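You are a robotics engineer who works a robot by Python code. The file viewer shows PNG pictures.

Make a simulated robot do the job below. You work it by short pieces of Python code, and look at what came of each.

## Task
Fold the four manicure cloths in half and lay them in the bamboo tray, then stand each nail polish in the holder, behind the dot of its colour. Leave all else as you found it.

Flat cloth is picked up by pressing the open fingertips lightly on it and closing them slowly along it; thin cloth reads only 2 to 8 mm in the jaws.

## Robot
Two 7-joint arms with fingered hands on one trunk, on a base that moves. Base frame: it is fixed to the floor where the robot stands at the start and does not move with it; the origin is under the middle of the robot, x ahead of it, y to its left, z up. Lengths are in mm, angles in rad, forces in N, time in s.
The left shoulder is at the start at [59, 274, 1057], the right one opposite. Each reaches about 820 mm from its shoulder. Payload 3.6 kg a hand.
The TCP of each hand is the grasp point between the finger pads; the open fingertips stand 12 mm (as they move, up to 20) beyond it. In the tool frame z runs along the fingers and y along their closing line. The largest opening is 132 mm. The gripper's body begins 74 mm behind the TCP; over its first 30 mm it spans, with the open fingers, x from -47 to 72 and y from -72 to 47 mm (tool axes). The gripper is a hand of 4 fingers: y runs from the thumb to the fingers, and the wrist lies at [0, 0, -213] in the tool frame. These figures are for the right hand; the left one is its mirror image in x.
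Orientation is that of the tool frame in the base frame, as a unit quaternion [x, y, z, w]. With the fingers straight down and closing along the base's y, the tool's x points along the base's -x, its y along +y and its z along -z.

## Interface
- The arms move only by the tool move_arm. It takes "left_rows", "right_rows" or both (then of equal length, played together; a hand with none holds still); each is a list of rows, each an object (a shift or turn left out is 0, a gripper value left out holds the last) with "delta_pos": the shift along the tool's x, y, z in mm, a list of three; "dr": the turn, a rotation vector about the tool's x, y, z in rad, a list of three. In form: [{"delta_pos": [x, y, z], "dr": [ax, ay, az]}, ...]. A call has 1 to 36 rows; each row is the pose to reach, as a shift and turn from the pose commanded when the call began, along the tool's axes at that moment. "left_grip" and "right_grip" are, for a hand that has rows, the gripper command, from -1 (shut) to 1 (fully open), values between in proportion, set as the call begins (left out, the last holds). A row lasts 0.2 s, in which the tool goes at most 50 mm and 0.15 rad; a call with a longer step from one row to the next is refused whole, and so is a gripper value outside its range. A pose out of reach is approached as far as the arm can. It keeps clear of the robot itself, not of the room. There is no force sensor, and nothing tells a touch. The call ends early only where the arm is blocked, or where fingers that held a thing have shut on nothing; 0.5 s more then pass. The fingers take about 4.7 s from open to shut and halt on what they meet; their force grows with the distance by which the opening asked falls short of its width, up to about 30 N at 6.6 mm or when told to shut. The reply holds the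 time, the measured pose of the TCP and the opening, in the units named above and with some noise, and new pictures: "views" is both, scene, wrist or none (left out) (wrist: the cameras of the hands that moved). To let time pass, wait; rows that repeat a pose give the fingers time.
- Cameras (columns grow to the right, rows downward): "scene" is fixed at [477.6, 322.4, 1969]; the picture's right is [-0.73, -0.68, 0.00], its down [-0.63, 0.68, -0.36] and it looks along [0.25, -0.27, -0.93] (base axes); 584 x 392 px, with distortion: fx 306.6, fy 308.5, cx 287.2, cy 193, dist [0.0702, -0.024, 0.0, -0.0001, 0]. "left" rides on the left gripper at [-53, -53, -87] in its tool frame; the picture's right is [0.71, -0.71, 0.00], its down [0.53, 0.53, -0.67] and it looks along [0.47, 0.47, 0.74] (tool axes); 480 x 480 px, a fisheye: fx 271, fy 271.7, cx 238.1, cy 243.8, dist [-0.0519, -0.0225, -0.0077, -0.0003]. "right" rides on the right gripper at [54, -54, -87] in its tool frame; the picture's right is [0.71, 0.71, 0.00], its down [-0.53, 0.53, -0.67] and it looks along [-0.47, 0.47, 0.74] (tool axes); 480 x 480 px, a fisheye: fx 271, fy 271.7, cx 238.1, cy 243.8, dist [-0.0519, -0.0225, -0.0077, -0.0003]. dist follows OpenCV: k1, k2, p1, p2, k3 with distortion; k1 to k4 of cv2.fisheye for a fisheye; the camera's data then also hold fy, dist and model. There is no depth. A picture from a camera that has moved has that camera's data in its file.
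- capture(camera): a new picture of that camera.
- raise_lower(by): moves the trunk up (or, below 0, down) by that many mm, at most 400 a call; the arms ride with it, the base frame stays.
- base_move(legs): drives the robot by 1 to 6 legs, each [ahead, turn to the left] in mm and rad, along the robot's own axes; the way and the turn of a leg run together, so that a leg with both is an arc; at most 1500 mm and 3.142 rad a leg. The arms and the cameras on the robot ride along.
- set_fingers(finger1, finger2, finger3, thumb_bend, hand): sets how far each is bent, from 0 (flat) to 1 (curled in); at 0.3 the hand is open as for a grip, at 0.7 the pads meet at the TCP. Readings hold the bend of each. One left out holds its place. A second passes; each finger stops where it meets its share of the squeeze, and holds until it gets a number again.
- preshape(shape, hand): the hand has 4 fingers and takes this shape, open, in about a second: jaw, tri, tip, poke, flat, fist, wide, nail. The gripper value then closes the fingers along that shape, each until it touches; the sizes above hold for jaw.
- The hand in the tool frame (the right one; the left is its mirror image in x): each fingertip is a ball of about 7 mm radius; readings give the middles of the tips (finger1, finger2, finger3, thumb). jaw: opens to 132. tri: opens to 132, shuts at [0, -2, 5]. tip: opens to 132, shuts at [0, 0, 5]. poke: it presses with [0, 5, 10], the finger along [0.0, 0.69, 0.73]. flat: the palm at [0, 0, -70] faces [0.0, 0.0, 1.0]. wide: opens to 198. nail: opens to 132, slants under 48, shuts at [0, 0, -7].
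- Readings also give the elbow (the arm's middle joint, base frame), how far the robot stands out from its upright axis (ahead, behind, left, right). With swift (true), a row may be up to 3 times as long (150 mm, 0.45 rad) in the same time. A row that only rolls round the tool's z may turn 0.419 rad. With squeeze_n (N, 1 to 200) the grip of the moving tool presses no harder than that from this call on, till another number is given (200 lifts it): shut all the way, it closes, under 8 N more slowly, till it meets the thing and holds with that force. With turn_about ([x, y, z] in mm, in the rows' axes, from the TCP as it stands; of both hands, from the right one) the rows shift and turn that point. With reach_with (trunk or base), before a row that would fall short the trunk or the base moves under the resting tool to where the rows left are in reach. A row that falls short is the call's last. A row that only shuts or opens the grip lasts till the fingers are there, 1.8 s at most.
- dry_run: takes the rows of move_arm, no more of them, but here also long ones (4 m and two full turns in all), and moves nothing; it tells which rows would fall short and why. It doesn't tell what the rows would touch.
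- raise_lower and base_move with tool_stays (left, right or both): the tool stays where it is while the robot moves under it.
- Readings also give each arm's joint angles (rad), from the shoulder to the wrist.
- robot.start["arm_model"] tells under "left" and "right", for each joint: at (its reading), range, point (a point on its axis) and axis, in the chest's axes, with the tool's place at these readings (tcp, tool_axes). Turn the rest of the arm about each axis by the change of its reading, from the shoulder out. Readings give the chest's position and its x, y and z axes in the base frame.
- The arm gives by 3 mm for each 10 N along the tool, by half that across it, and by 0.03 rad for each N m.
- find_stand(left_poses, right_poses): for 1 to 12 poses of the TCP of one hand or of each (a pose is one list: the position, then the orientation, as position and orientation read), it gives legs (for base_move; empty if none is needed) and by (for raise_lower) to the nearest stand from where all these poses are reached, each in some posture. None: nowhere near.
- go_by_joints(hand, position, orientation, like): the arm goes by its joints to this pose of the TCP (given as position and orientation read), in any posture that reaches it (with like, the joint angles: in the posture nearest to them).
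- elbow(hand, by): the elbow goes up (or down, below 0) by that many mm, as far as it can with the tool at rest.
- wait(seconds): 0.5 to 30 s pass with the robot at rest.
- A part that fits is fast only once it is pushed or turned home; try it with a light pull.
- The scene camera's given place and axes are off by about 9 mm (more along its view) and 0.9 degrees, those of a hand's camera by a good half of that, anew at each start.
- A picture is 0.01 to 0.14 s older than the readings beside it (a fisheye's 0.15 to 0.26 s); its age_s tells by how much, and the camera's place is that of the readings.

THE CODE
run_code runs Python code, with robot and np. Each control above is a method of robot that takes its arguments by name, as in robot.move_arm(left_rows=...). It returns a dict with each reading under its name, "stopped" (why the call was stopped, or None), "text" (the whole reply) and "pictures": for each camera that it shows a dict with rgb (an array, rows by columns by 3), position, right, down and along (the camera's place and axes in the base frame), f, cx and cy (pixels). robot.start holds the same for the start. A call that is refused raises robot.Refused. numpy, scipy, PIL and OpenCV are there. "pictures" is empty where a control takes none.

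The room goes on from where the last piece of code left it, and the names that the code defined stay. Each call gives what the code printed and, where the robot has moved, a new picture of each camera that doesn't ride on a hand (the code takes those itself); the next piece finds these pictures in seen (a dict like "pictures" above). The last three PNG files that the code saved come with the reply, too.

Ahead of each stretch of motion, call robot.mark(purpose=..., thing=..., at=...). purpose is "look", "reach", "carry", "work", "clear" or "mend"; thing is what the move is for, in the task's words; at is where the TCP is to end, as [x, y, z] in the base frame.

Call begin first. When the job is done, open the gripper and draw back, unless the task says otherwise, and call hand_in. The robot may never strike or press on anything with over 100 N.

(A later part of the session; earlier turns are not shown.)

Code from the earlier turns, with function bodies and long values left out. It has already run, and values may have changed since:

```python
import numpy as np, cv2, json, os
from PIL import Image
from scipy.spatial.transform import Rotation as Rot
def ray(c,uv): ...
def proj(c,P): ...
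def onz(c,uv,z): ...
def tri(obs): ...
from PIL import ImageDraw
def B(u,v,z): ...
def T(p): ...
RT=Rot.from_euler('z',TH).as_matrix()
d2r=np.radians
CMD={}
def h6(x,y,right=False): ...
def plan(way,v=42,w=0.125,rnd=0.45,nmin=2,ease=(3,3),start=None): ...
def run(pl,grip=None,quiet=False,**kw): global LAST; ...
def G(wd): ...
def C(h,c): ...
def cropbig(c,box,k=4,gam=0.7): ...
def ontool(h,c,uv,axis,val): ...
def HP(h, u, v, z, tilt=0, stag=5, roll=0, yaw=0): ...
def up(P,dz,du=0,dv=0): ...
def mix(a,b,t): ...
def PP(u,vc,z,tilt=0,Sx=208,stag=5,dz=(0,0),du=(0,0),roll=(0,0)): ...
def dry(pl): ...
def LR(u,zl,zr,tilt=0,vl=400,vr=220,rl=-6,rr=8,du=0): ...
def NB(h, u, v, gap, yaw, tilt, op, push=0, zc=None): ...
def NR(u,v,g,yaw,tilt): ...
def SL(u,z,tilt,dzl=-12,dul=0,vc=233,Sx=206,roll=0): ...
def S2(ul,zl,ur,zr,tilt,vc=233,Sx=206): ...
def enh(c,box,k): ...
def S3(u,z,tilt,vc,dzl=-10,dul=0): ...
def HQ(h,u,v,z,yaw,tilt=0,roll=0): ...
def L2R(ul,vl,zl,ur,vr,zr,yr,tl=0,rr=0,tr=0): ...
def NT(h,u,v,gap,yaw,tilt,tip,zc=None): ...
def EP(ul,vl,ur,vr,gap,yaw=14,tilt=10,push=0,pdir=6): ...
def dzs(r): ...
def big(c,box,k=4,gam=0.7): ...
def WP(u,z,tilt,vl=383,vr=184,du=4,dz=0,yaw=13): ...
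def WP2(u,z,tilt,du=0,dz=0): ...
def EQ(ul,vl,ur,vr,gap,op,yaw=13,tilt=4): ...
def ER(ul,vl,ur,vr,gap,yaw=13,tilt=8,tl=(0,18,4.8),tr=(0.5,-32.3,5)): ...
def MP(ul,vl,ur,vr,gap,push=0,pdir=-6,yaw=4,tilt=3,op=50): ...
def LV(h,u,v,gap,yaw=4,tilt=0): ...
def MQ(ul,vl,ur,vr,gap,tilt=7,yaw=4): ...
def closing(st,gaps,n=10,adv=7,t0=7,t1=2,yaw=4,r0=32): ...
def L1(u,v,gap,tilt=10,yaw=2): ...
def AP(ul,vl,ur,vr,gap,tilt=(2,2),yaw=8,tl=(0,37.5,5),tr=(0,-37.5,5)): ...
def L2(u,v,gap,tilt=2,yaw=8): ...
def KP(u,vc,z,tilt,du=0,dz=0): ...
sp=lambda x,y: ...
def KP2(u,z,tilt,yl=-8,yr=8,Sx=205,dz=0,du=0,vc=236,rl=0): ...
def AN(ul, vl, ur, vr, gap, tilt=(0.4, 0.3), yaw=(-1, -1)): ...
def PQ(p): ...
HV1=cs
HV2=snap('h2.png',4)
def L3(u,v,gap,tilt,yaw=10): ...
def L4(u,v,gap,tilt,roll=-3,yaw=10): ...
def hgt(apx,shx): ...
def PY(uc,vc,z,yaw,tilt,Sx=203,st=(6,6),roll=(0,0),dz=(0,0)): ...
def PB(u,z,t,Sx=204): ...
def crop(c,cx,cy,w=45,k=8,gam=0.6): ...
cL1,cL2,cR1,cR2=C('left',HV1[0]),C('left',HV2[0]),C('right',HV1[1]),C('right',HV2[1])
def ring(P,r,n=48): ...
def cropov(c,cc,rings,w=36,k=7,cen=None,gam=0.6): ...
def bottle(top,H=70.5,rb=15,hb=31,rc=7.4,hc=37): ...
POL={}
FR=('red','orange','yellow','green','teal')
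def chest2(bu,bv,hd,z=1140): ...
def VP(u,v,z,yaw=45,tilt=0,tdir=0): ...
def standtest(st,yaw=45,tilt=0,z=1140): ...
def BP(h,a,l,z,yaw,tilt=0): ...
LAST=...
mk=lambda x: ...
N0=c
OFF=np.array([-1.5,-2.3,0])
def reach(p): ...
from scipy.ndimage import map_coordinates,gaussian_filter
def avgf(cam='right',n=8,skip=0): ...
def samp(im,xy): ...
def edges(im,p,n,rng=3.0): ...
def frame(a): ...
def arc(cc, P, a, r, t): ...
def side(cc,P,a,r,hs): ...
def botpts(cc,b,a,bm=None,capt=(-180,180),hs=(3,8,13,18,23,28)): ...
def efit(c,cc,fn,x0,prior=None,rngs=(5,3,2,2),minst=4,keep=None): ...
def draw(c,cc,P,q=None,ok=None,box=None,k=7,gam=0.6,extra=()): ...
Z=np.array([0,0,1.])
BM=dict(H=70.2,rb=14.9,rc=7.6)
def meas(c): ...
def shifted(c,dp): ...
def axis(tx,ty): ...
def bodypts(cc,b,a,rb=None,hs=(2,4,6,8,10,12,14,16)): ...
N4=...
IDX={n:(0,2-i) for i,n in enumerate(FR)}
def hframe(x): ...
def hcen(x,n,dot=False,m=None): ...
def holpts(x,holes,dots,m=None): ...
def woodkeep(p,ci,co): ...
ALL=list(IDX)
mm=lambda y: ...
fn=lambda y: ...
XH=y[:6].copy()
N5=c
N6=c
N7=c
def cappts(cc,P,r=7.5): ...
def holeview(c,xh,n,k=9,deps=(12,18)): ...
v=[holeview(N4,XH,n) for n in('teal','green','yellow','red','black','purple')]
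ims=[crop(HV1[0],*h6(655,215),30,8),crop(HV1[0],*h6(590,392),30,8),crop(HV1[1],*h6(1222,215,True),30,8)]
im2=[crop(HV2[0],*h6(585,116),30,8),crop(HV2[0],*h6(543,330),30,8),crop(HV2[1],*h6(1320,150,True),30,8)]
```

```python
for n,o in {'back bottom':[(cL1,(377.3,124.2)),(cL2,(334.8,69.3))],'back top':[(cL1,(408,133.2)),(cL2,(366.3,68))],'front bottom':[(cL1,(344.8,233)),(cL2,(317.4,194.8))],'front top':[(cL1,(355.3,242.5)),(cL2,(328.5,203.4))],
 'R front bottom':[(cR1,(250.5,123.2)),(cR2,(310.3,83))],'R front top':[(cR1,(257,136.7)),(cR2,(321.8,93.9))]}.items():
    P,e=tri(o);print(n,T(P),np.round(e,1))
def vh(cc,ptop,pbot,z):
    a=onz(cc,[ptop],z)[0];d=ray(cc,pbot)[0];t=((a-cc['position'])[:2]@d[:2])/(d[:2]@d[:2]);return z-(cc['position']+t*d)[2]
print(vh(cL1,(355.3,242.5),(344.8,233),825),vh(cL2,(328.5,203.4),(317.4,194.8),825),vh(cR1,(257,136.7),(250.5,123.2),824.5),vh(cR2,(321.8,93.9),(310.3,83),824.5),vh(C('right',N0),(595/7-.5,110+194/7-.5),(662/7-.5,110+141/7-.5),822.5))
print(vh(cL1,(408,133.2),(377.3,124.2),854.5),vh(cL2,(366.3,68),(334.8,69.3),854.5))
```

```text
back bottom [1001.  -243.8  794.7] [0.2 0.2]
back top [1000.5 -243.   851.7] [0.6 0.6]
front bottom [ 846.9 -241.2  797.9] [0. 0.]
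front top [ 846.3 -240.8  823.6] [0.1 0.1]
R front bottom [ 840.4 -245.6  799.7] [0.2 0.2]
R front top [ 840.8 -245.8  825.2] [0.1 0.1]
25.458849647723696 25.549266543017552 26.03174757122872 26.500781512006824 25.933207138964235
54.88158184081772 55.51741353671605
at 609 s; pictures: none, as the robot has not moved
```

```python
def coarse(c,cc,fn,x0,span=9):
    im=gaussian_filter(c['fl'],(0.7,0.7,0));best=None
    for a in np.arange(-span,span+.1,1.0):
        for b_ in np.arange(-span,span+.1,1.0):
            x=np.array(x0,float);x[0]+=a;x[1]+=b_;P,P2=fn(x);p=proj(cc,P);n=proj(cc,P2)-p;n/=np.linalg.norm(n,axis=1)[:,None]
            f=lambda z:np.stack([map_coordinates(im[...,k],[z[:,1],z[:,0]],order=1,mode='nearest') for k in range(3)],-1)
            s=np.sqrt(np.linalg.norm(f(p+1.3*n)-f(p-1.3*n),axis=1)).sum()
            if best is None or s>best[0]: best=(s,x)
    return best[1]
def standpts(cc,b,hs=(3,6,9,12,15,18,21,24,27)):
    A=[arc(cc,b+Z*BM['H'],Z,7.45,d2r(np.linspace(50,310,20))),arc(cc,b,Z,BM['rb'],d2r(np.linspace(-72,72,19))),side(cc,b,Z,BM['rb'],hs)]
    return np.vstack([x[0] for x in A]),np.vstack([x[1] for x in A])
def seebottle(n,name='a1.png'):
    c=avgf(n=10,skip=3);cc=C('right',c);p0,R0=meas(c);fn=lambda y:standpts(cc,y[:3])
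    x0=coarse(c,cc,fn,B(*(POL[n]+OFF-[0,0,70.5])))
    x,q,ok,res=efit(c,cc,fn,x0,prior=lambda y:[(y[2]-801)*0.15],rngs=(3,2,2),minst=3)
    print(n,'foot',T(x),'res',round(res.mean(),2),ok.sum(),'tcp',T(p0),'off',T(x-p0))
    draw(c,cc,fn(x)[0],q,ok,(160,85,320,245),5).save(name);return c,x
def goto(ws,purpose,thing,at,v=30,grip=None,ease=(3,4),rnd=0.5,w=0.1,**kw):
    pl=plan({'right':ws},v=v,w=w,rnd=rnd,ease=ease)
    if not dry(pl): raise RuntimeError('out of reach')
    robot.mark(purpose=purpose,thing=thing,at=list(map(float,at)))
    r=run(pl,quiet=True,grip=grip,**kw);print('t',r['time_s'],r['stopped'],'w',r['right_gripper_width'],dzs(r),'elb',T(r['right_elbow']));return r
a=T(CMD['right'][0]);b_=POL['black']+OFF
goto([VP(a[0],a[1],915),VP(866,-215,930),VP(b_[0],b_[1]-8,912),VP(b_[0],b_[1],899)],'reach','black nail polish',B(b_[0],b_[1],864))
c,xb=seebottle('black')
```

```text
dry 12 ok
  note: ["right joints allow a turn about the tool's z of: [2.094, -3.84]"]
t 612.0 None w 34.9 {'left': -0.3, 'right': -1.3} elb [ 838.5 -394.1 1139.8]
black foot [ 843.7 -104.6  799.6] res 0.5 57 tcp [ 842.3 -104.1  897.6] off [  1.4  -0.5 -98. ]
at 612 s; pictures: scene, a1.png
```

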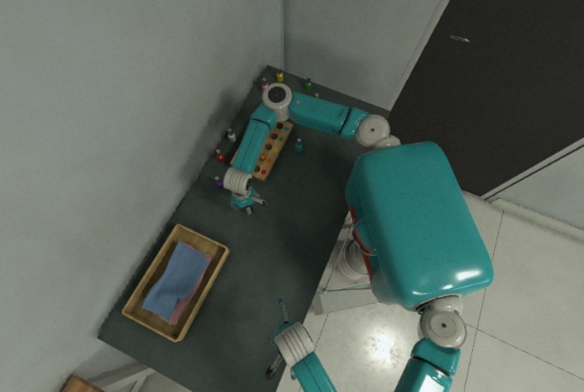

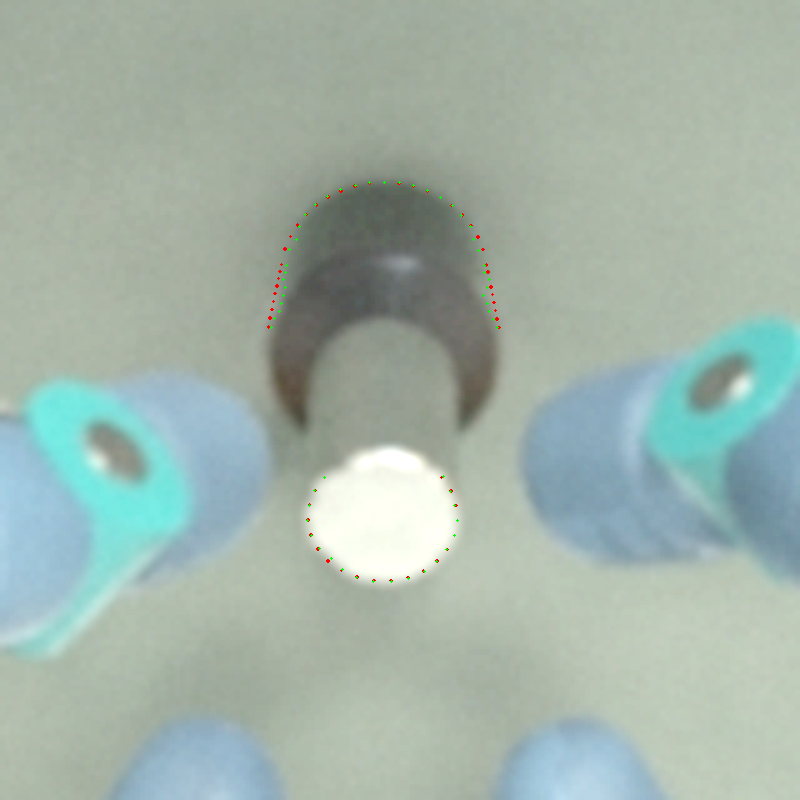

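```python
LOC={n:np.r_[(POL[n]+OFF)[:2],798.5] for n in POL}   # true foot of each bottle, table frame
HT={n:np.r_[T(hcen(XH,n))[:2],(824.0 if n in FR else 853.5)] for n in IDX}
LOC['orange']=HT['orange']-[0,0,13.5]
def handsph(rt):
    S=[]
    for d in((1,0),(0,1),(-1,0),(0,-1)):
        for r_,z_,k in((rt,5,7),(rt+10,-6,9),(rt+19,-18,9),(min(rt+30,54),-32,12),(46,-52,12),(38,-72,12)): S.append([d[0]*r_,d[1]*r_,z_,k])
    S+=[[0,0,-110,52],[0,0,-160,48],[0,0,-213,58],[52,-52,-92,24]]
    return np.array(S,float)
def dobst(P,skip=()):
    out={}
    for n,l in LOC.items():
        if n in skip: continue
        rr=np.hypot(P[:,0]-l[0],P[:,1]-l[1]);d=[]
        for r_,z1 in((15,l[2]+38),(8,l[2]+74)):
            a,b_=rr-r_,P[:,2]-z1;d.append(np.where((a>0)&(b_>0),np.hypot(a,b_),np.maximum(a,b_)))
        out[n]=np.minimum(*d)
    for n,(u0,u1,v0,v1,z1) in{'front':(842,918,-535,-241,824),'back':(918,997,-535,-241,853.5),'tray':(825,1055,56,410,849)}.items():
        e=np.stack([np.maximum(u0-P[:,0],P[:,0]-u1),np.maximum(v0-P[:,1],P[:,1]-v1),P[:,2]-z1],1)
        out[n]=np.where(e.max(1)>0,np.linalg.norm(np.maximum(e,0),axis=1),e.max(1))
    out['wall']=1108-P[:,0];return out
def clear(pl,hold=None,skip=(),rt=24):
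    S=handsph(14.5 if hold else rt);best={}
    ps=[CMD['right']]+pl['right']
    for (pa,Ra),(pb,Rb) in zip(ps[:-1],ps[1:]):
        for f in(0.33,0.66,1):
            p=pa+(pb-pa)*f;P=(p+S[:,:3]@Rb.T)@RT;rad=S[:,3]
            if hold:
                t=np.linspace(0,6.28,12,endpoint=False);g=(p+5*Rb[:,2])@RT;E=np.vstack([g+np.c_[15*np.cos(t),15*np.sin(t),0*t+z_] for z_ in(-61,-45,-28)]);P=np.vstack([P,E]);rad=np.r_[rad,np.zeros(len(E))]
            for n,d in dobst(P,tuple(skip)+((hold,) if hold else ())).items(): best[n]=min(best.get(n,1e9),float((d-rad).min()))
    o={n:round(d,1) for n,d in sorted(best.items(),key=lambda kv:kv[1])[:4]};print('clearance',o);return min(best.values())
def goto(ws,purpose,thing,at,v=30,grip=None,ease=(3,4),rnd=0.5,w=0.1,hold=None,skip=(),need=5,**kw):
    pl=plan({'right':ws},v=v,w=w,rnd=rnd,ease=ease)
    if clear(pl,hold,skip)<need: raise RuntimeError('too close')
    if not dry(pl): raise RuntimeError('out of reach')
    robot.mark(purpose=purpose,thing=thing,at=list(map(float,at)))
    r=run(pl,quiet=True,grip=grip,**kw);print('t',r['time_s'],r['stopped'],'w',r['right_gripper_width'],dzs(r),'elb',T(r['right_elbow']));return r
def take(n,c,xb):
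    p0,R0=meas(c);g=xb+Z*58.3            # where the tips' middle is to be
    tg=shifted(c,g-(p0+R0@np.array([-0.7,-0.2,5])))
    r=run(plan({'right':[(tg[0]+Z*22,tg[1]),tg]},v=14,w=0.1,ease=(1,2)),quiet=True)
    r=run({'right':[CMD['right']]},grip=-1,squeeze_n=8,quiet=True);print('grip',r['right_gripper_width'],r['right_fingertips'],dzs(r))
    assert 9<r['right_gripper_width']<17
    return r
def seehole(n,a=Z,foot=None):
    c=avgf(n=10,skip=3);cc=C('right',c);p0,R0=meas(c);t,k=IDX[n]
    free=[m for m in IDX if np.linalg.norm(LOC[m][:2]-HT[m][:2])>10 and abs(IDX[m][1]-k)<=3];dots=[m for m in IDX if abs(IDX[m][1]-k)<=3]
    fn=lambda y:holpts(np.r_[y[:4],XH[4:6]],free,dots)
    x0=coarse(c,cc,lambda y:holpts(np.r_[y[:4],XH[4:6]],[m for m in free if IDX[m][0]==t],[m for m in dots if IDX[m][0]<=t]),XH[:4]+[0,0,1,0],span=6)
    xh,q,ok,res=efit(c,cc,fn,x0,rngs=(4,3,2,2),keep=woodkeep);hc=hcen(np.r_[xh,XH[4:6]],n)
    f0=p0+R0@np.array([0,-.5,5])-Z*56.7 if foot is None else foot(p0,R0)
    fb=lambda y:bodypts(cc,y[:3],a,hs=(2,4,6,8,10,12,14,16))
    xb,qb,okb,rb_=efit(c,cc,fb,f0,prior=lambda y:[(y[2]-f0[2])*1.0],rngs=(4,3,2,2))
    print(n,'hole',T(hc),'res',round(res.mean(),2),ok.sum(),'| foot',T(xb),'res',round(rb_.mean(),2),okb.sum(),'tool',R0.T@(xb-p0),'| to go',T(hc-xb))
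    A=draw(c,cc,fn(xh)[0],q,ok,(0,20,480,300),2);Bi=draw(c,cc,fb(xb)[0],qb,okb,(190,95,290,275),5,extra=[proj(cc,ring(hc,16.17,40))])
    im=Image.new('RGB',(1460,900));im.paste(A,(0,0));im.paste(Bi,(960,0));im.save('a1.png');return c,hc,xb
take('black',c,xb)
a=T(CMD['right'][0]);h=HT['black']
goto([VP(a[0],a[1],925),VP(905,-290,975),VP(h[0],h[1],955),VP(h[0],h[1],925)],'carry','black nail polish',B(h[0],h[1],904),hold='black')
c,hc,xf=seehole('black')
```

```text
note: ["right joints allow a turn about the tool's z of: [2.094, -3.84]"]
  note: ["right joints allow a turn about the tool's z of: [2.094, -3.84]"]
grip 12.8 [[13.9, 0.2, 4.7], [0.3, 12.8, 4.8], [-11.0, 0.0, 5.0], [-0.3, -12.1, 4.9]] {'left': -0.3, 'right': -1.32}
clearance {'back': 5.5, 'orange': 16.9, 'front': 50.3, 'wall': 80.9}
dry 19 ok
  note: ["right joints allow a turn about the tool's z of: [3.142, -2.793]"]
t 618.9 None w 13.1 {'left': -0.2, 'right': -0.9} elb [ 726.3 -629.5 1229.9]
black hole [ 967.  -499.7  849.9] res 0.24 271 | foot [ 971.5 -500.2  852.2] res 0.46 41 tool [-1.6  2.3 71.9] | to go [-4.5  0.5 -2.3]
at 619 s; pictures: scene, a1.png
```

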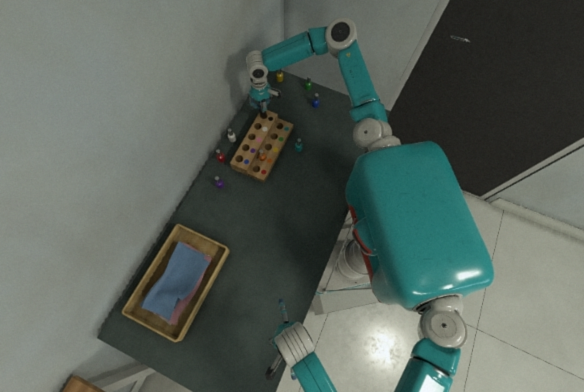

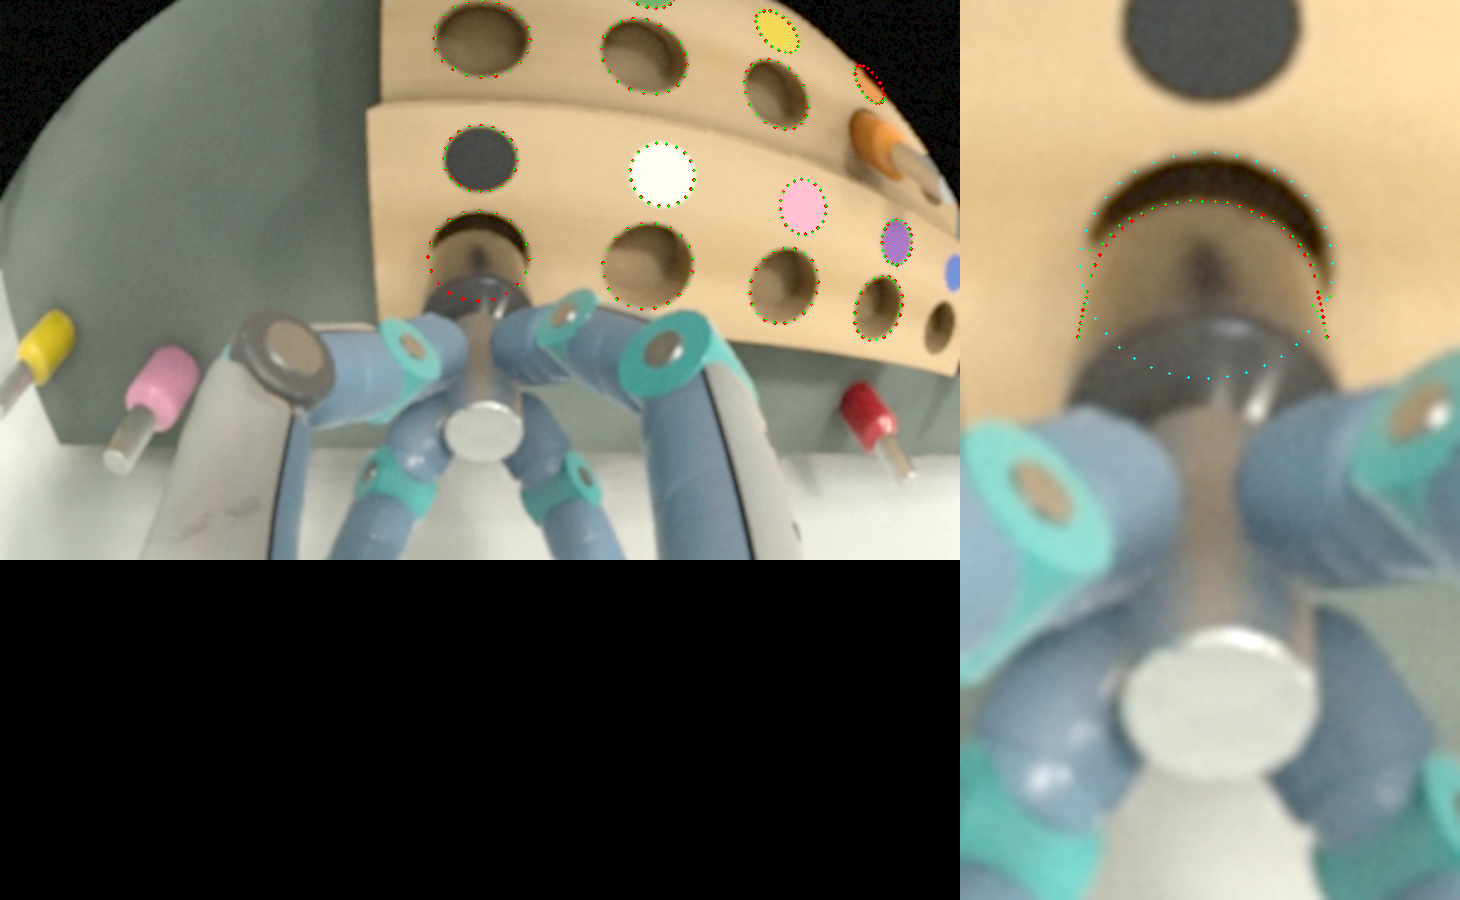

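```python
def capfit(c,cc,p0,R0,a=Z):
    g=p0+R0@np.array([0,0,5.]);t0=g+a*13.5
    fn=lambda y:arc(cc,t0+np.r_[y,0],a,7.5,d2r(np.linspace(60,300,20)))
    y0=coarse(c,cc,lambda y:fn(y[:2]),[0,0],span=5);y,q,ok,res=efit(c,cc,fn,y0,rngs=(2,2))
    return t0+np.r_[y,0],fn(y)[0],res.mean()
def footfit(c,cc,p0,R0,zf,a=Z,sides=True):
    f0=p0+R0@np.array([0,0,5.])-a*(zf-5)
    def fb(y):
        b=f0+np.r_[y[:2],0];A=[arc(cc,b,a,BM['rb'],d2r(np.linspace(-58,58,25)))]
        if sides:A.append(side(cc,b,a,BM['rb'],(4,7,10,13,16)))
        return np.vstack([x[0] for x in A]),np.vstack([x[1] for x in A])
    y,q,ok,res=efit(c,cc,fb,[0,0],rngs=(4,3,2,2));return f0+np.r_[y,0],fb(y)[0],q,ok,res.mean()
N8=c
for nm,c_ in(('orange',N4),('black',N8)):
    cc=C('right',c_);p0,R0=meas(c_);t,_,e=capfit(c_,cc,p0,R0);print(nm,'cap',T(t-p0),round(e,2))
    for sd in(True,False):
        f,P,q,ok,e=footfit(c_,cc,p0,R0,61.7,sides=sd);print('  foot',T(f-p0),round(e,2),T(hc-f) if nm=='black' else '')
```

```text
orange cap [ 1.7 -1.2  8.5] 0.32
  foot [ -0.4  -0.3 -61.7] 0.11 
  foot [ -0.4  -0.2 -61.7] 0.05 
black cap [1.7 1.7 8.5] 0.25
  foot [ -0.8  -0.1 -61.7] 0.55 [ -1.1   0.9 -12.5]
  foot [ -0.8  -0.1 -61.7] 0.24 [ -1.1   0.9 -12.5]
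at 619 s; pictures: none, as the robot has not moved
```

```python
def insert(n,c,hc,f,deep=9.5):
    d=hc-f;g=-d[2];d[2]=0;d*=0.9
    z0=dzs(LAST)['right']
    r=run(plan({'right':[shifted(c,d-Z*max(g-5,1)),shifted(c,d-Z*(g+deep))]},v=6,w=0.1,ease=(1,2)),quiet=True)
    give=dzs(r)['right']-z0
    c2=avgf(n=6,skip=3);cc=C('right',c2);p0,R0=meas(c2);t,k=IDX[n]
    free=[m for m in IDX if np.linalg.norm(LOC[m][:2]-HT[m][:2])>10 and abs(IDX[m][1]-k)<=3 and m!=n];dots=[m for m in IDX if abs(IDX[m][1]-k)<=3]
    xh0=XH[:4]+np.r_[hc-hcen(XH,n),0]
    xh,q,ok,res=efit(c2,cc,lambda y:holpts(np.r_[y[:4],XH[4:6]],free,dots),xh0,rngs=(4,3,2,2),keep=woodkeep);h2=hcen(np.r_[xh,XH[4:6]],n)
    print('give',round(give,1),'hole',T(h2),'tcp over rim',T(p0-h2),'res',round(res.mean(),2))
    Image.fromarray(np.hstack([big(c,(190,95,290,275),4,0.7),big(c2,(190,95,290,275),4,0.7)])).save('a2.png');return give,c2,h2
def release(n):
    robot.mark(purpose='clear',thing=n+' nail polish',at=(CMD['right'][0]+Z*45).tolist())
    r=run({'right':[CMD['right']]},grip=G(34),quiet=True);LOC[n]=HT[n]-[0,0,13.5];return r
cc=C('right',N8);p0,R0=meas(N8);f=footfit(N8,cc,p0,R0,61.7,sides=False)[0]
give,c2,h2=insert('black',N8,hc,f)
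```

```text
note: ["right joints allow a turn about the tool's z of: [3.142, -2.793]"]
give 1.1 hole [ 966.6 -499.3  853. ] tcp over rim [ 1.4 -0.1 50.1] res 0.28
at 620 s; pictures: scene, a2.png
```

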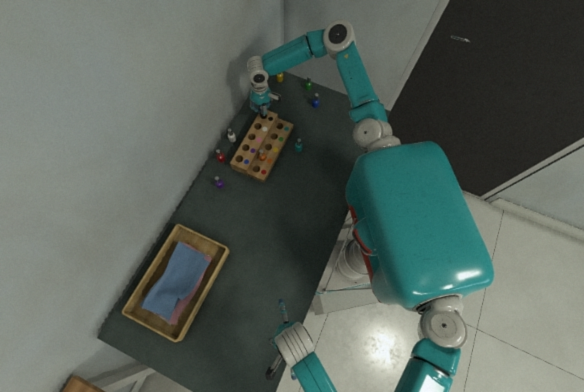

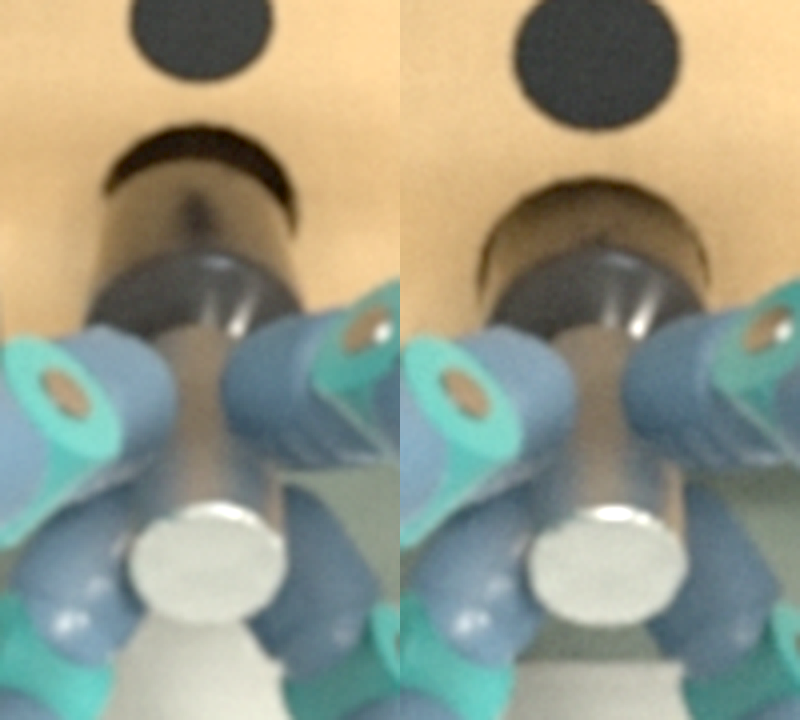

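```python
release('black')
a=T(CMD['right'][0]);b_=POL['white']+OFF+[-1,0,0]
goto([VP(a[0],a[1],948),VP(1022,-425,955,45,9),VP(b_[0]-3,b_[1]-3,925,45,14),VP(b_[0]-2,b_[1],899,45,14)],'reach','white nail polish',B(b_[0],b_[1],864),v=22,need=3)
c,xb=seebottle('white')
Image.fromarray(big(c,(0,0,480,480),2,0.7)).save('h.png')
```

```text
note: ["right joints allow a turn about the tool's z of: [3.142, -2.793]"]
clearance {'black': 7.8, 'wall': 9.2, 'white': 17.4, 'back': 39.8}
dry 13 ok
  note: ["right joints allow a turn about the tool's z of: [2.793, -3.142]"]
t 624.6 None w 34.9 {'left': -0.2, 'right': -0.9} elb [ 796.5 -557.  1174. ]
white foot [1056.9 -369.   802.1] res 0.33 53 tcp [1057.7 -366.9  897.8] off [ -0.9  -2.2 -95.7]
at 625 s; pictures: scene, a1.png, h.png
```

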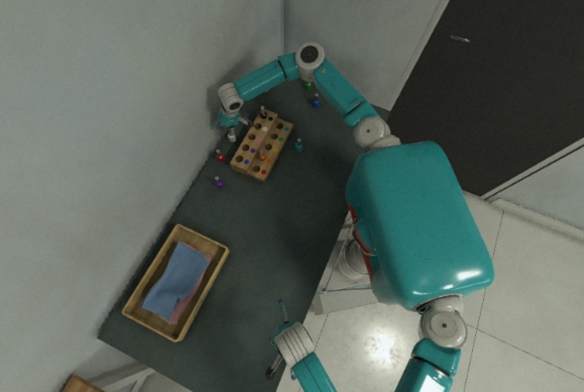

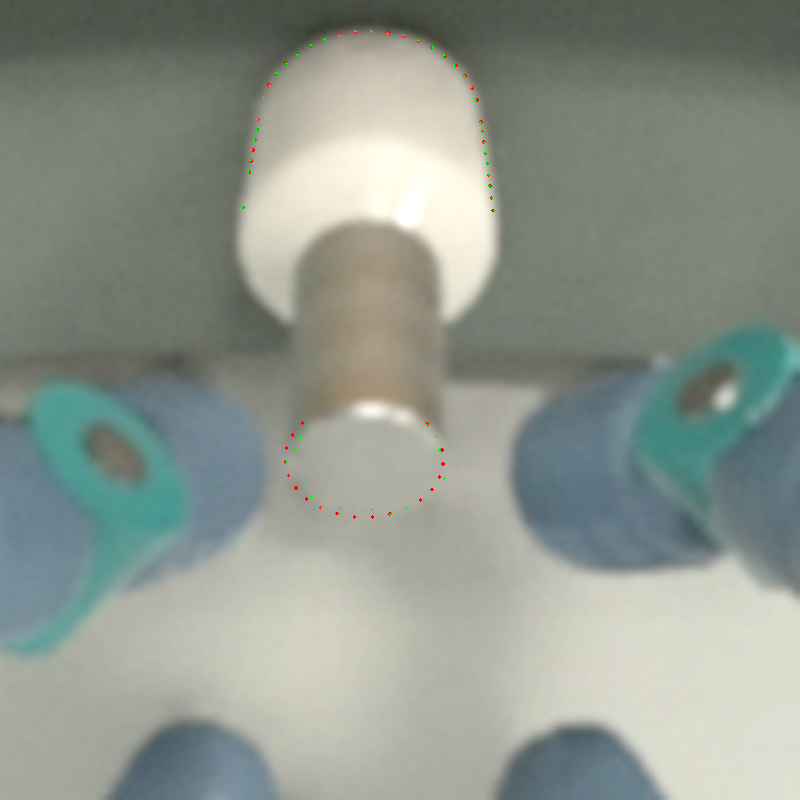

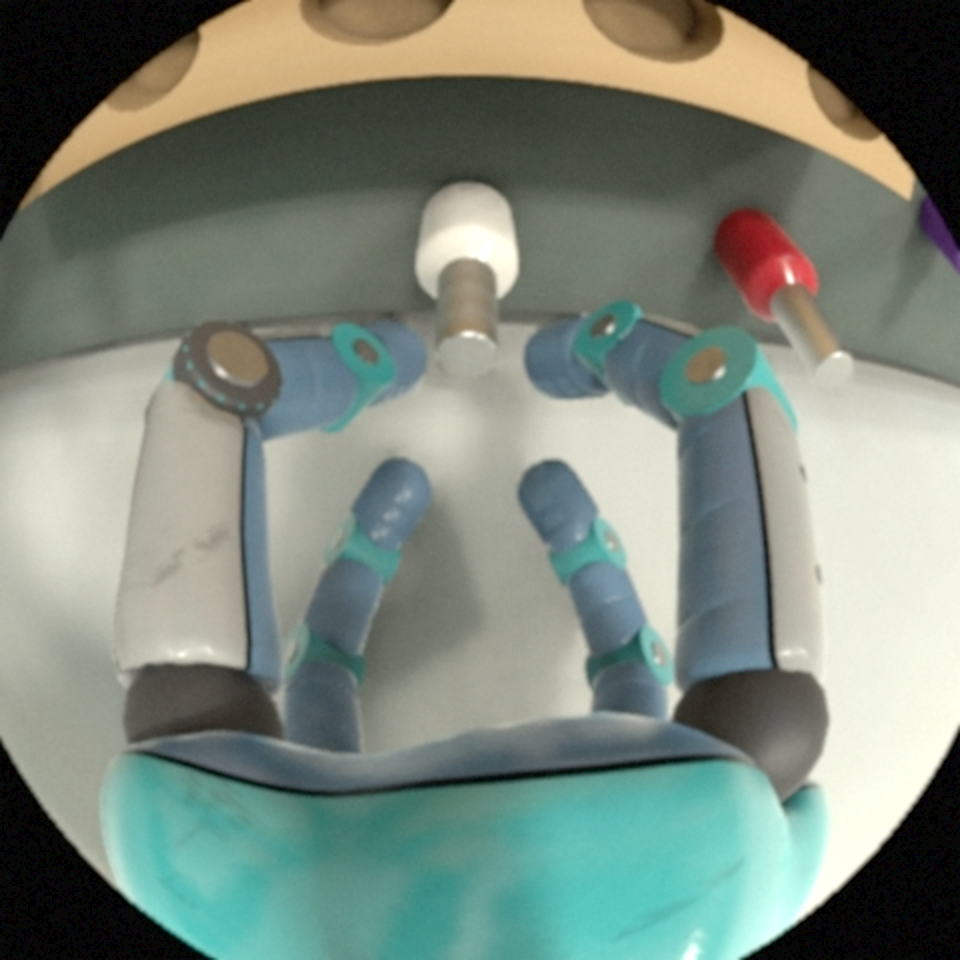

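```python
def pose5(c,b0,name=None,zp=None):
    cc=C('right',c);p0,R0=meas(c)
    def fn(y):
        a=axis(y[3],y[4]);b=y[:3];A=[arc(cc,b+a*BM['H'],a,7.45,d2r(np.linspace(40,320,22))),arc(cc,b,a,BM['rb'],d2r(np.linspace(-70,70,21))),side(cc,b,a,BM['rb'],(3,6,9,12,15,18))]
        return np.vstack([x[0] for x in A]),np.vstack([x[1] for x in A])
    y,q,ok,res=efit(c,cc,fn,np.r_[b0,0,0],rngs=(6,4,3,2,2),prior=lambda y:[(y[2]-b0[2])*0.25])
    a=axis(y[3],y[4]);print('foot-tcp',T(y[:3]-p0),'lean deg',np.degrees(T(a))[:2].round(1),'res',round(res.mean(),2),'grasp pt',R0.T@(y[:3]+a*57-p0))
    return y[:3],a,draw(c,cc,fn(y)[0],q,ok,(185,70,295,280),4)
p0,R0=meas(c);g=xb+Z*57.5
tg=shifted(c,g-(p0+R0@np.array([-0.5,-0.2,5])))
r=run(plan({'right':[(tg[0]+Z*22,tg[1]),tg]},v=14,w=0.1,ease=(1,2)),quiet=True);print(dzs(r))
c1=avgf(n=8,skip=3);b1,a1,i1=pose5(c1,xb)
p1,R1=meas(c1);off=R1.T@(b1+Z*57-p1);print(off)
i1.save('a1.png')
if np.hypot(off[0],off[1])<2.5:
    r=run({'right':[CMD['right']]},grip=-1,squeeze_n=8,quiet=True);print('grip',r['right_gripper_width'],r['right_fingertips'],dzs(r))
    c2=avgf(n=8,skip=3);b2,a2,i2=pose5(c2,b1+Z)
    Image.fromarray(np.hstack([np.array(i1),np.array(i2)])).save('a1.png')
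```

```text
note: ["right joints allow a turn about the tool's z of: [2.793, -3.142]"]
{'left': -0.2, 'right': -1.17}
foot-tcp [  1.5  -0.4 -63.1] lean deg [0.4 0.5] res 0.29 grasp pt [-0.2  0.3  6.3]
[-0.3 -0.3  6.2]
  note: ["right joints allow a turn about the tool's z of: [2.793, -3.142]"]
grip 14.4 [[13.2, -0.5, 5.0], [0.4, 13.1, 4.1], [-11.6, 0.2, 3.7], [-0.4, -12.9, 4.0]] {'left': -0.2, 'right': -1.07}
foot-tcp [  2.5  -0.3 -60.2] lean deg [-1.5  1.3] res 0.2 grasp pt [0.5 0.9 3.4]
at 627 s; pictures: scene, a1.png
```

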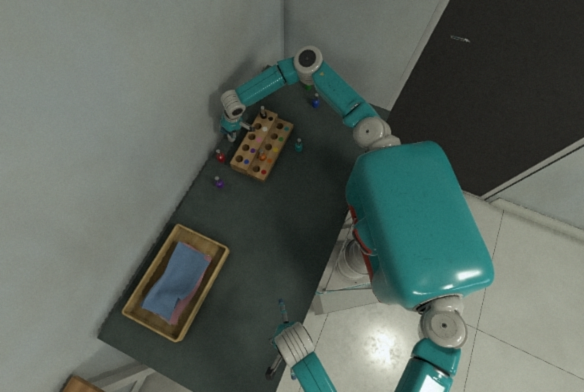

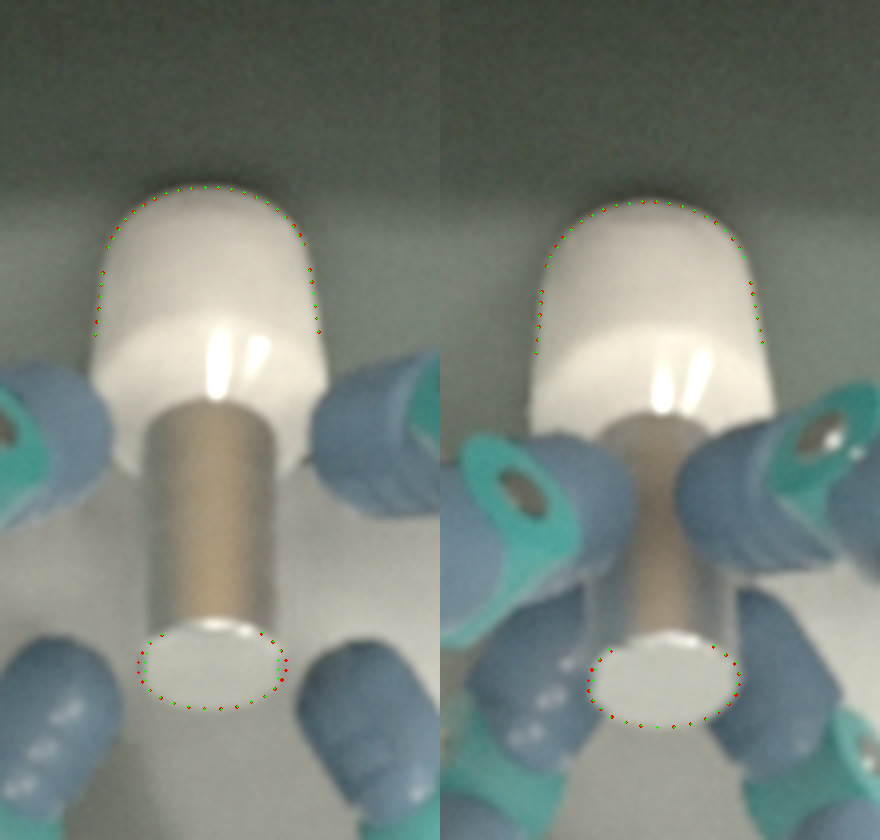

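```python
def seehole(n,sides=True,zf=None):
    c=avgf(n=10,skip=3);cc=C('right',c);p0,R0=meas(c);t,k=IDX[n]
    free=[m for m in IDX if np.linalg.norm(LOC[m][:2]-HT[m][:2])>10 and abs(IDX[m][1]-k)<=3];dots=[m for m in IDX if abs(IDX[m][1]-k)<=3]
    fn=lambda y:holpts(np.r_[y[:4],XH[4:6]],free,dots)
    x0=coarse(c,cc,lambda y:holpts(np.r_[y[:4],XH[4:6]],[m for m in free if IDX[m][0]==t],[m for m in dots if IDX[m][0]<=t]),XH[:4]+[0,0,0,0],span=6)
    xh,q,ok,res=efit(c,cc,fn,x0,rngs=(4,3,2,2),keep=woodkeep);hc=hcen(np.r_[xh,XH[4:6]],n)
    top,Pc,ec=capfit(c,cc,p0,R0);ct=T(top-p0)
    print(n,'hole',T(hc),'res',round(res.mean(),2),ok.sum(),'cap',ct,round(ec,2))
    if zf is None: zf=61.7-np.clip((ct[0]-1.7)*0.7,-2,2)
    f,P,qb,okb,e=footfit(c,cc,p0,R0,zf,sides=sides)
    print('  foot-tcp',T(f-p0),'res',round(e,2),okb.sum(),'lean',np.degrees(T(top-f)[:2]/70).round(1),'to go',T(hc-f))
    A=draw(c,cc,fn(xh)[0],q,ok,(0,0,480,300),2);Bi=draw(c,cc,np.vstack([P,Pc]),qb,okb,(190,75,290,265),5,extra=[proj(cc,ring(hc,16.17,40))])
    im=Image.new('RGB',(1460,950));im.paste(A,(0,0));im.paste(Bi,(960,0));im.save('a1.png');return c,hc,f
a=T(CMD['right'][0]);h=HT['white']+[-3.5,0,0]
goto([VP(a[0]-2,a[1],925,45,14),VP(1020,-402,950,45,14),VP(h[0],h[1],940,45,14),VP(h[0],h[1],922,45,14)],'carry','white nail polish',B(h[0],h[1],903),hold='white',v=22,need=1.5)
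c,hc,f=seehole('white',zf=60.5)
b3,a3,i3=pose5(c,f);i3.save('a2.png')
```

```text
clearance {'back': 2.6, 'wall': 18.0, 'black': 27.0, 'front': 46.8}
dry 12 ok
  note: ["right joints allow a turn about the tool's z of: [2.793, -3.142]"]
t 630.2 None w 14.4 {'left': -0.2, 'right': -0.7} elb [ 721.  -633.  1236.8]
white hole [ 968.2 -443.1  852.7] res 0.28 241 cap [3.  1.2 8.6] 0.39
  foot-tcp [  4.5   0.6 -60.4] res 0.15 35 lean [-1.2  0.5] to go [-2.  -0.2 -7.9]
foot-tcp [  4.8   0.5 -60.1] lean deg [-3.7  0.6] res 0.25 grasp pt [0.5 1.  3.4]
at 630 s; pictures: scene, a1.png, a2.png
```

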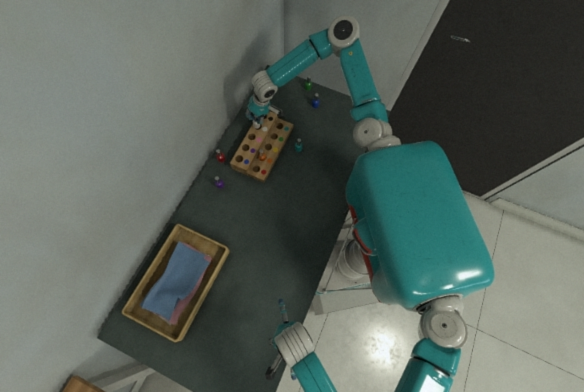

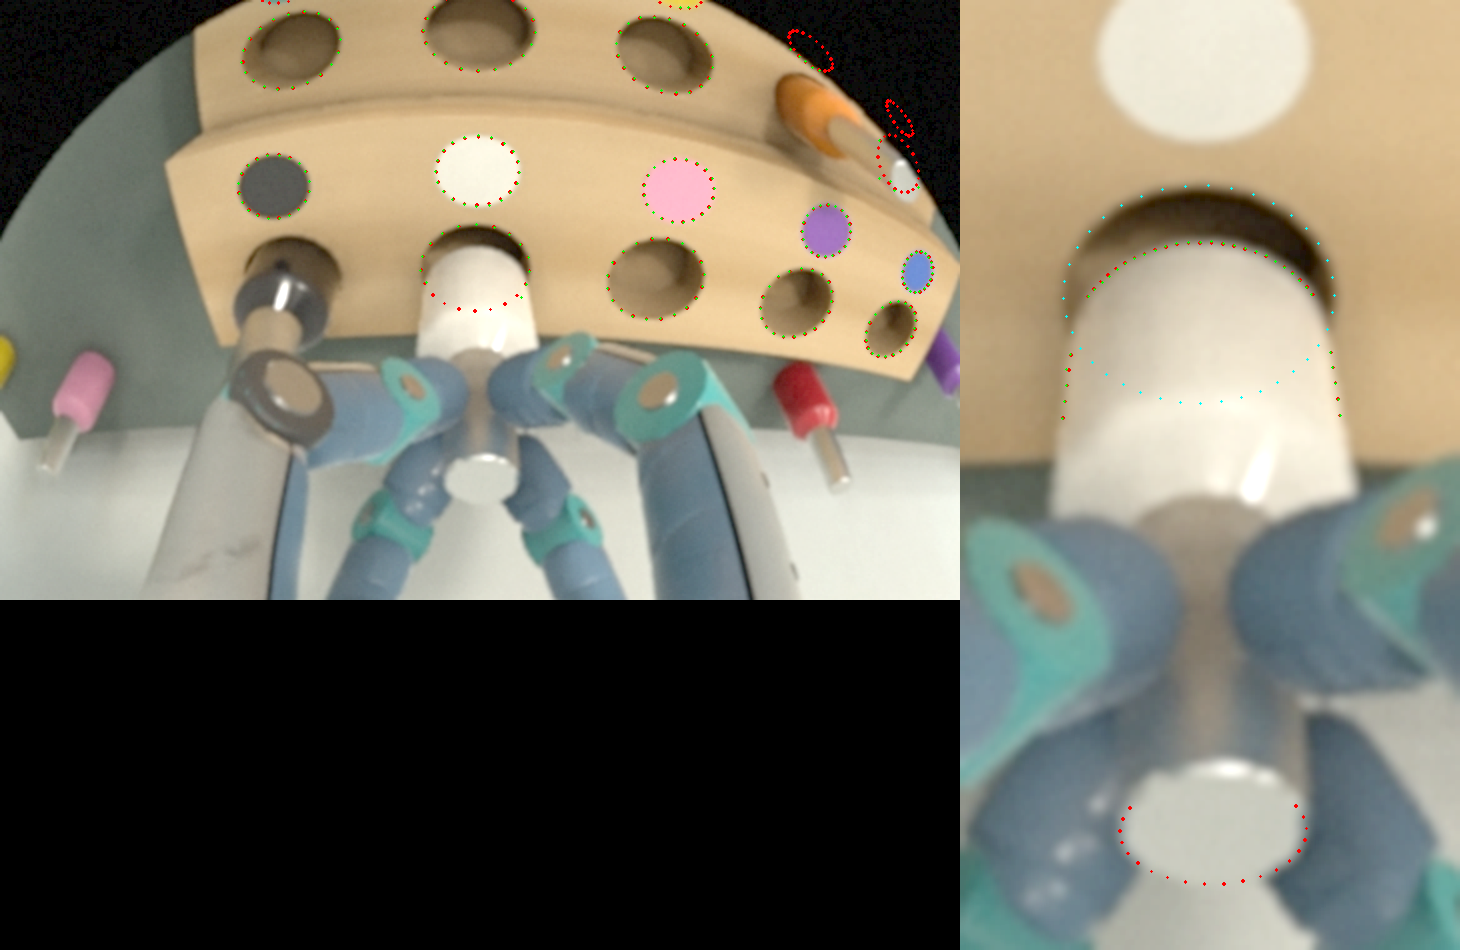

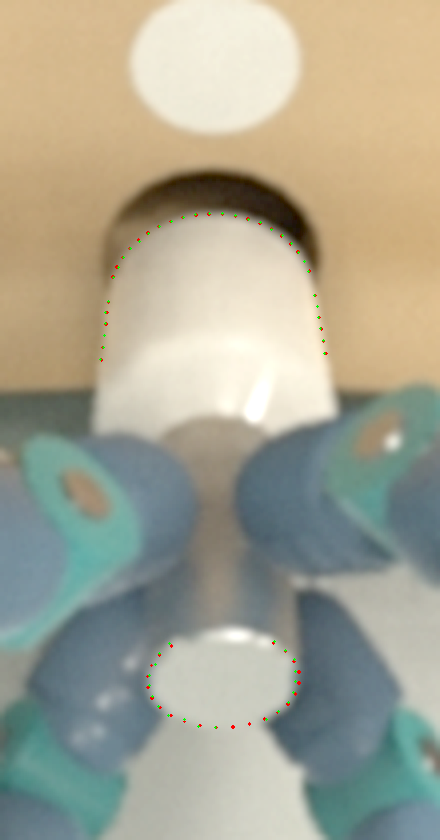

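```python
def insert(n,c,hc,f,deep=9.0,a=None,bias=(0,0)):
    d=hc-f;g=-d[2];d[2]=0;d=d*0.9+B(bias[0],bias[1],0)
    z0=dzs(LAST)['right'];p0,R0=meas(c);pc,Rc=CMD['right'];Q=np.eye(3)
    if a is not None: Q=Rot.from_rotvec(np.cross(a,Z)*0.9).as_matrix()
    fc=pc+(f-p0);mk=lambda dz:(fc+d-Z*dz+Q@(pc-fc),Q@Rc)
    pl=plan({'right':[mk(max(g-5.5,1)),mk(g+deep)]},v=6,w=0.04,ease=(1,2),rnd=0.3)
    clear(pl,n,('front','back'))
    r=run(pl,quiet=True)
    give=dzs(r)['right']-z0
    c2=avgf(n=6,skip=3);cc=C('right',c2);p0,R0=meas(c2);t,k=IDX[n]
    free=[m for m in IDX if np.linalg.norm(LOC[m][:2]-HT[m][:2])>10 and abs(IDX[m][1]-k)<=3 and m!=n];dots=[m for m in IDX if abs(IDX[m][1]-k)<=3]
    xh0=XH[:4]+np.r_[hc-hcen(XH,n),0]
    xh,q,ok,res=efit(c2,cc,lambda y:holpts(np.r_[y[:4],XH[4:6]],free,dots),xh0,rngs=(5,3,2,2),keep=woodkeep);h2=hcen(np.r_[xh,XH[4:6]],n)
    print('give',round(give,1),'hole',T(h2),'tcp over rim',T(p0-h2),'res',round(res.mean(),2))
    Image.fromarray(np.hstack([big(c,(190,75,290,275),4,0.7),big(c2,(190,75,290,275),4,0.7)])).save('a2.png');return give,c2,h2
give,c2,h2=insert('white',c,hc,b3,a=a3,bias=(-0.4,0))
```

```text
clearance {'back': -14.4, 'black': 22.6, 'front': 37.9, 'orange': 83.2}
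  note: ["right joints allow a turn about the tool's z of: [2.793, -3.142]"]
give 11.7 hole [ 967.2 -442.8  851.6] tcp over rim [-2.   0.1 64. ] res 0.31
at 631 s; pictures: scene, a2.png
```

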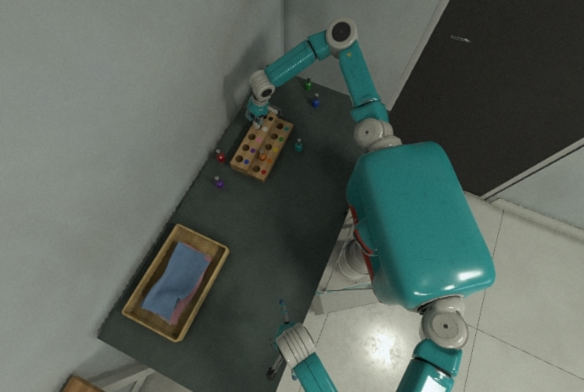

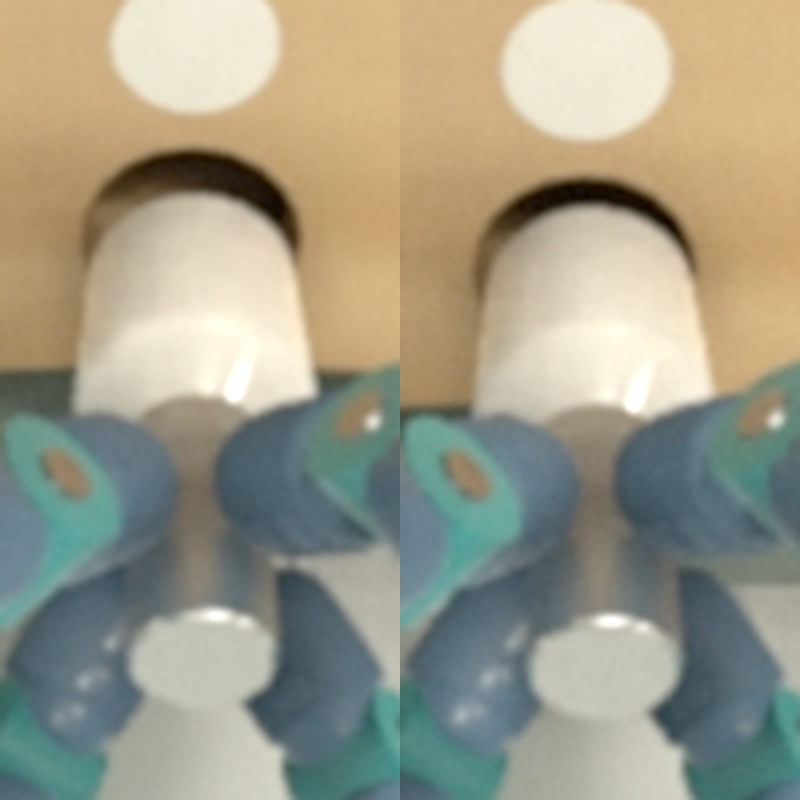

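```python
b4,a4,i4=pose5(c2,b3+(meas(c2)[0]-meas(c)[0]));print('foot - hole when caught',T(b4-h2))
robot.mark(purpose='mend',thing='white nail polish',at=(CMD['right'][0]+Z*14).tolist())
r=run(plan({'right':[shifted(c,Z*14.5)]},v=7,w=0.1,ease=(1,1)),quiet=True);print(dzs(r),r['right_fingertips'],r['right_gripper_width'])
c,hc,f=seehole('white',zf=60.3)
b3,a3,i3=pose5(c,f);print('to go',T(hc-b3));Image.fromarray(np.hstack([np.array(i4),np.array(i3)])).save('a2.png')
```

```text
foot-tcp [  3.5   0.7 -59.5] lean deg [-1.6  0.4] res 0.25 grasp pt [-0.2  1.8  2.8]
foot - hole when caught [1.5 0.8 4.5]
  note: ["right joints allow a turn about the tool's z of: [2.793, -3.142]"]
{'left': 0.1, 'right': -1.2} [[12.8, 0.1, 3.9], [0.4, 13.1, 4.1], [-11.2, -0.1, 3.9], [-0.3, -11.7, 3.7]] 15.4
white hole [ 967.5 -443.2  853.7] res 0.31 259 cap [3.8 1.2 8.6] 0.35
  foot-tcp [ -2.7   0.5 -60.2] res 0.47 34 lean [5.3 0.6] to go [ 3.3  0.1 -4.3]
foot-tcp [ -3.3   0.4 -60.5] lean deg [5.8 0.7] res 0.65 grasp pt [-0.5  2.   4.2]
to go [ 3.9  0.2 -4. ]
at 632 s; pictures: scene, a1.png, a2.png
```

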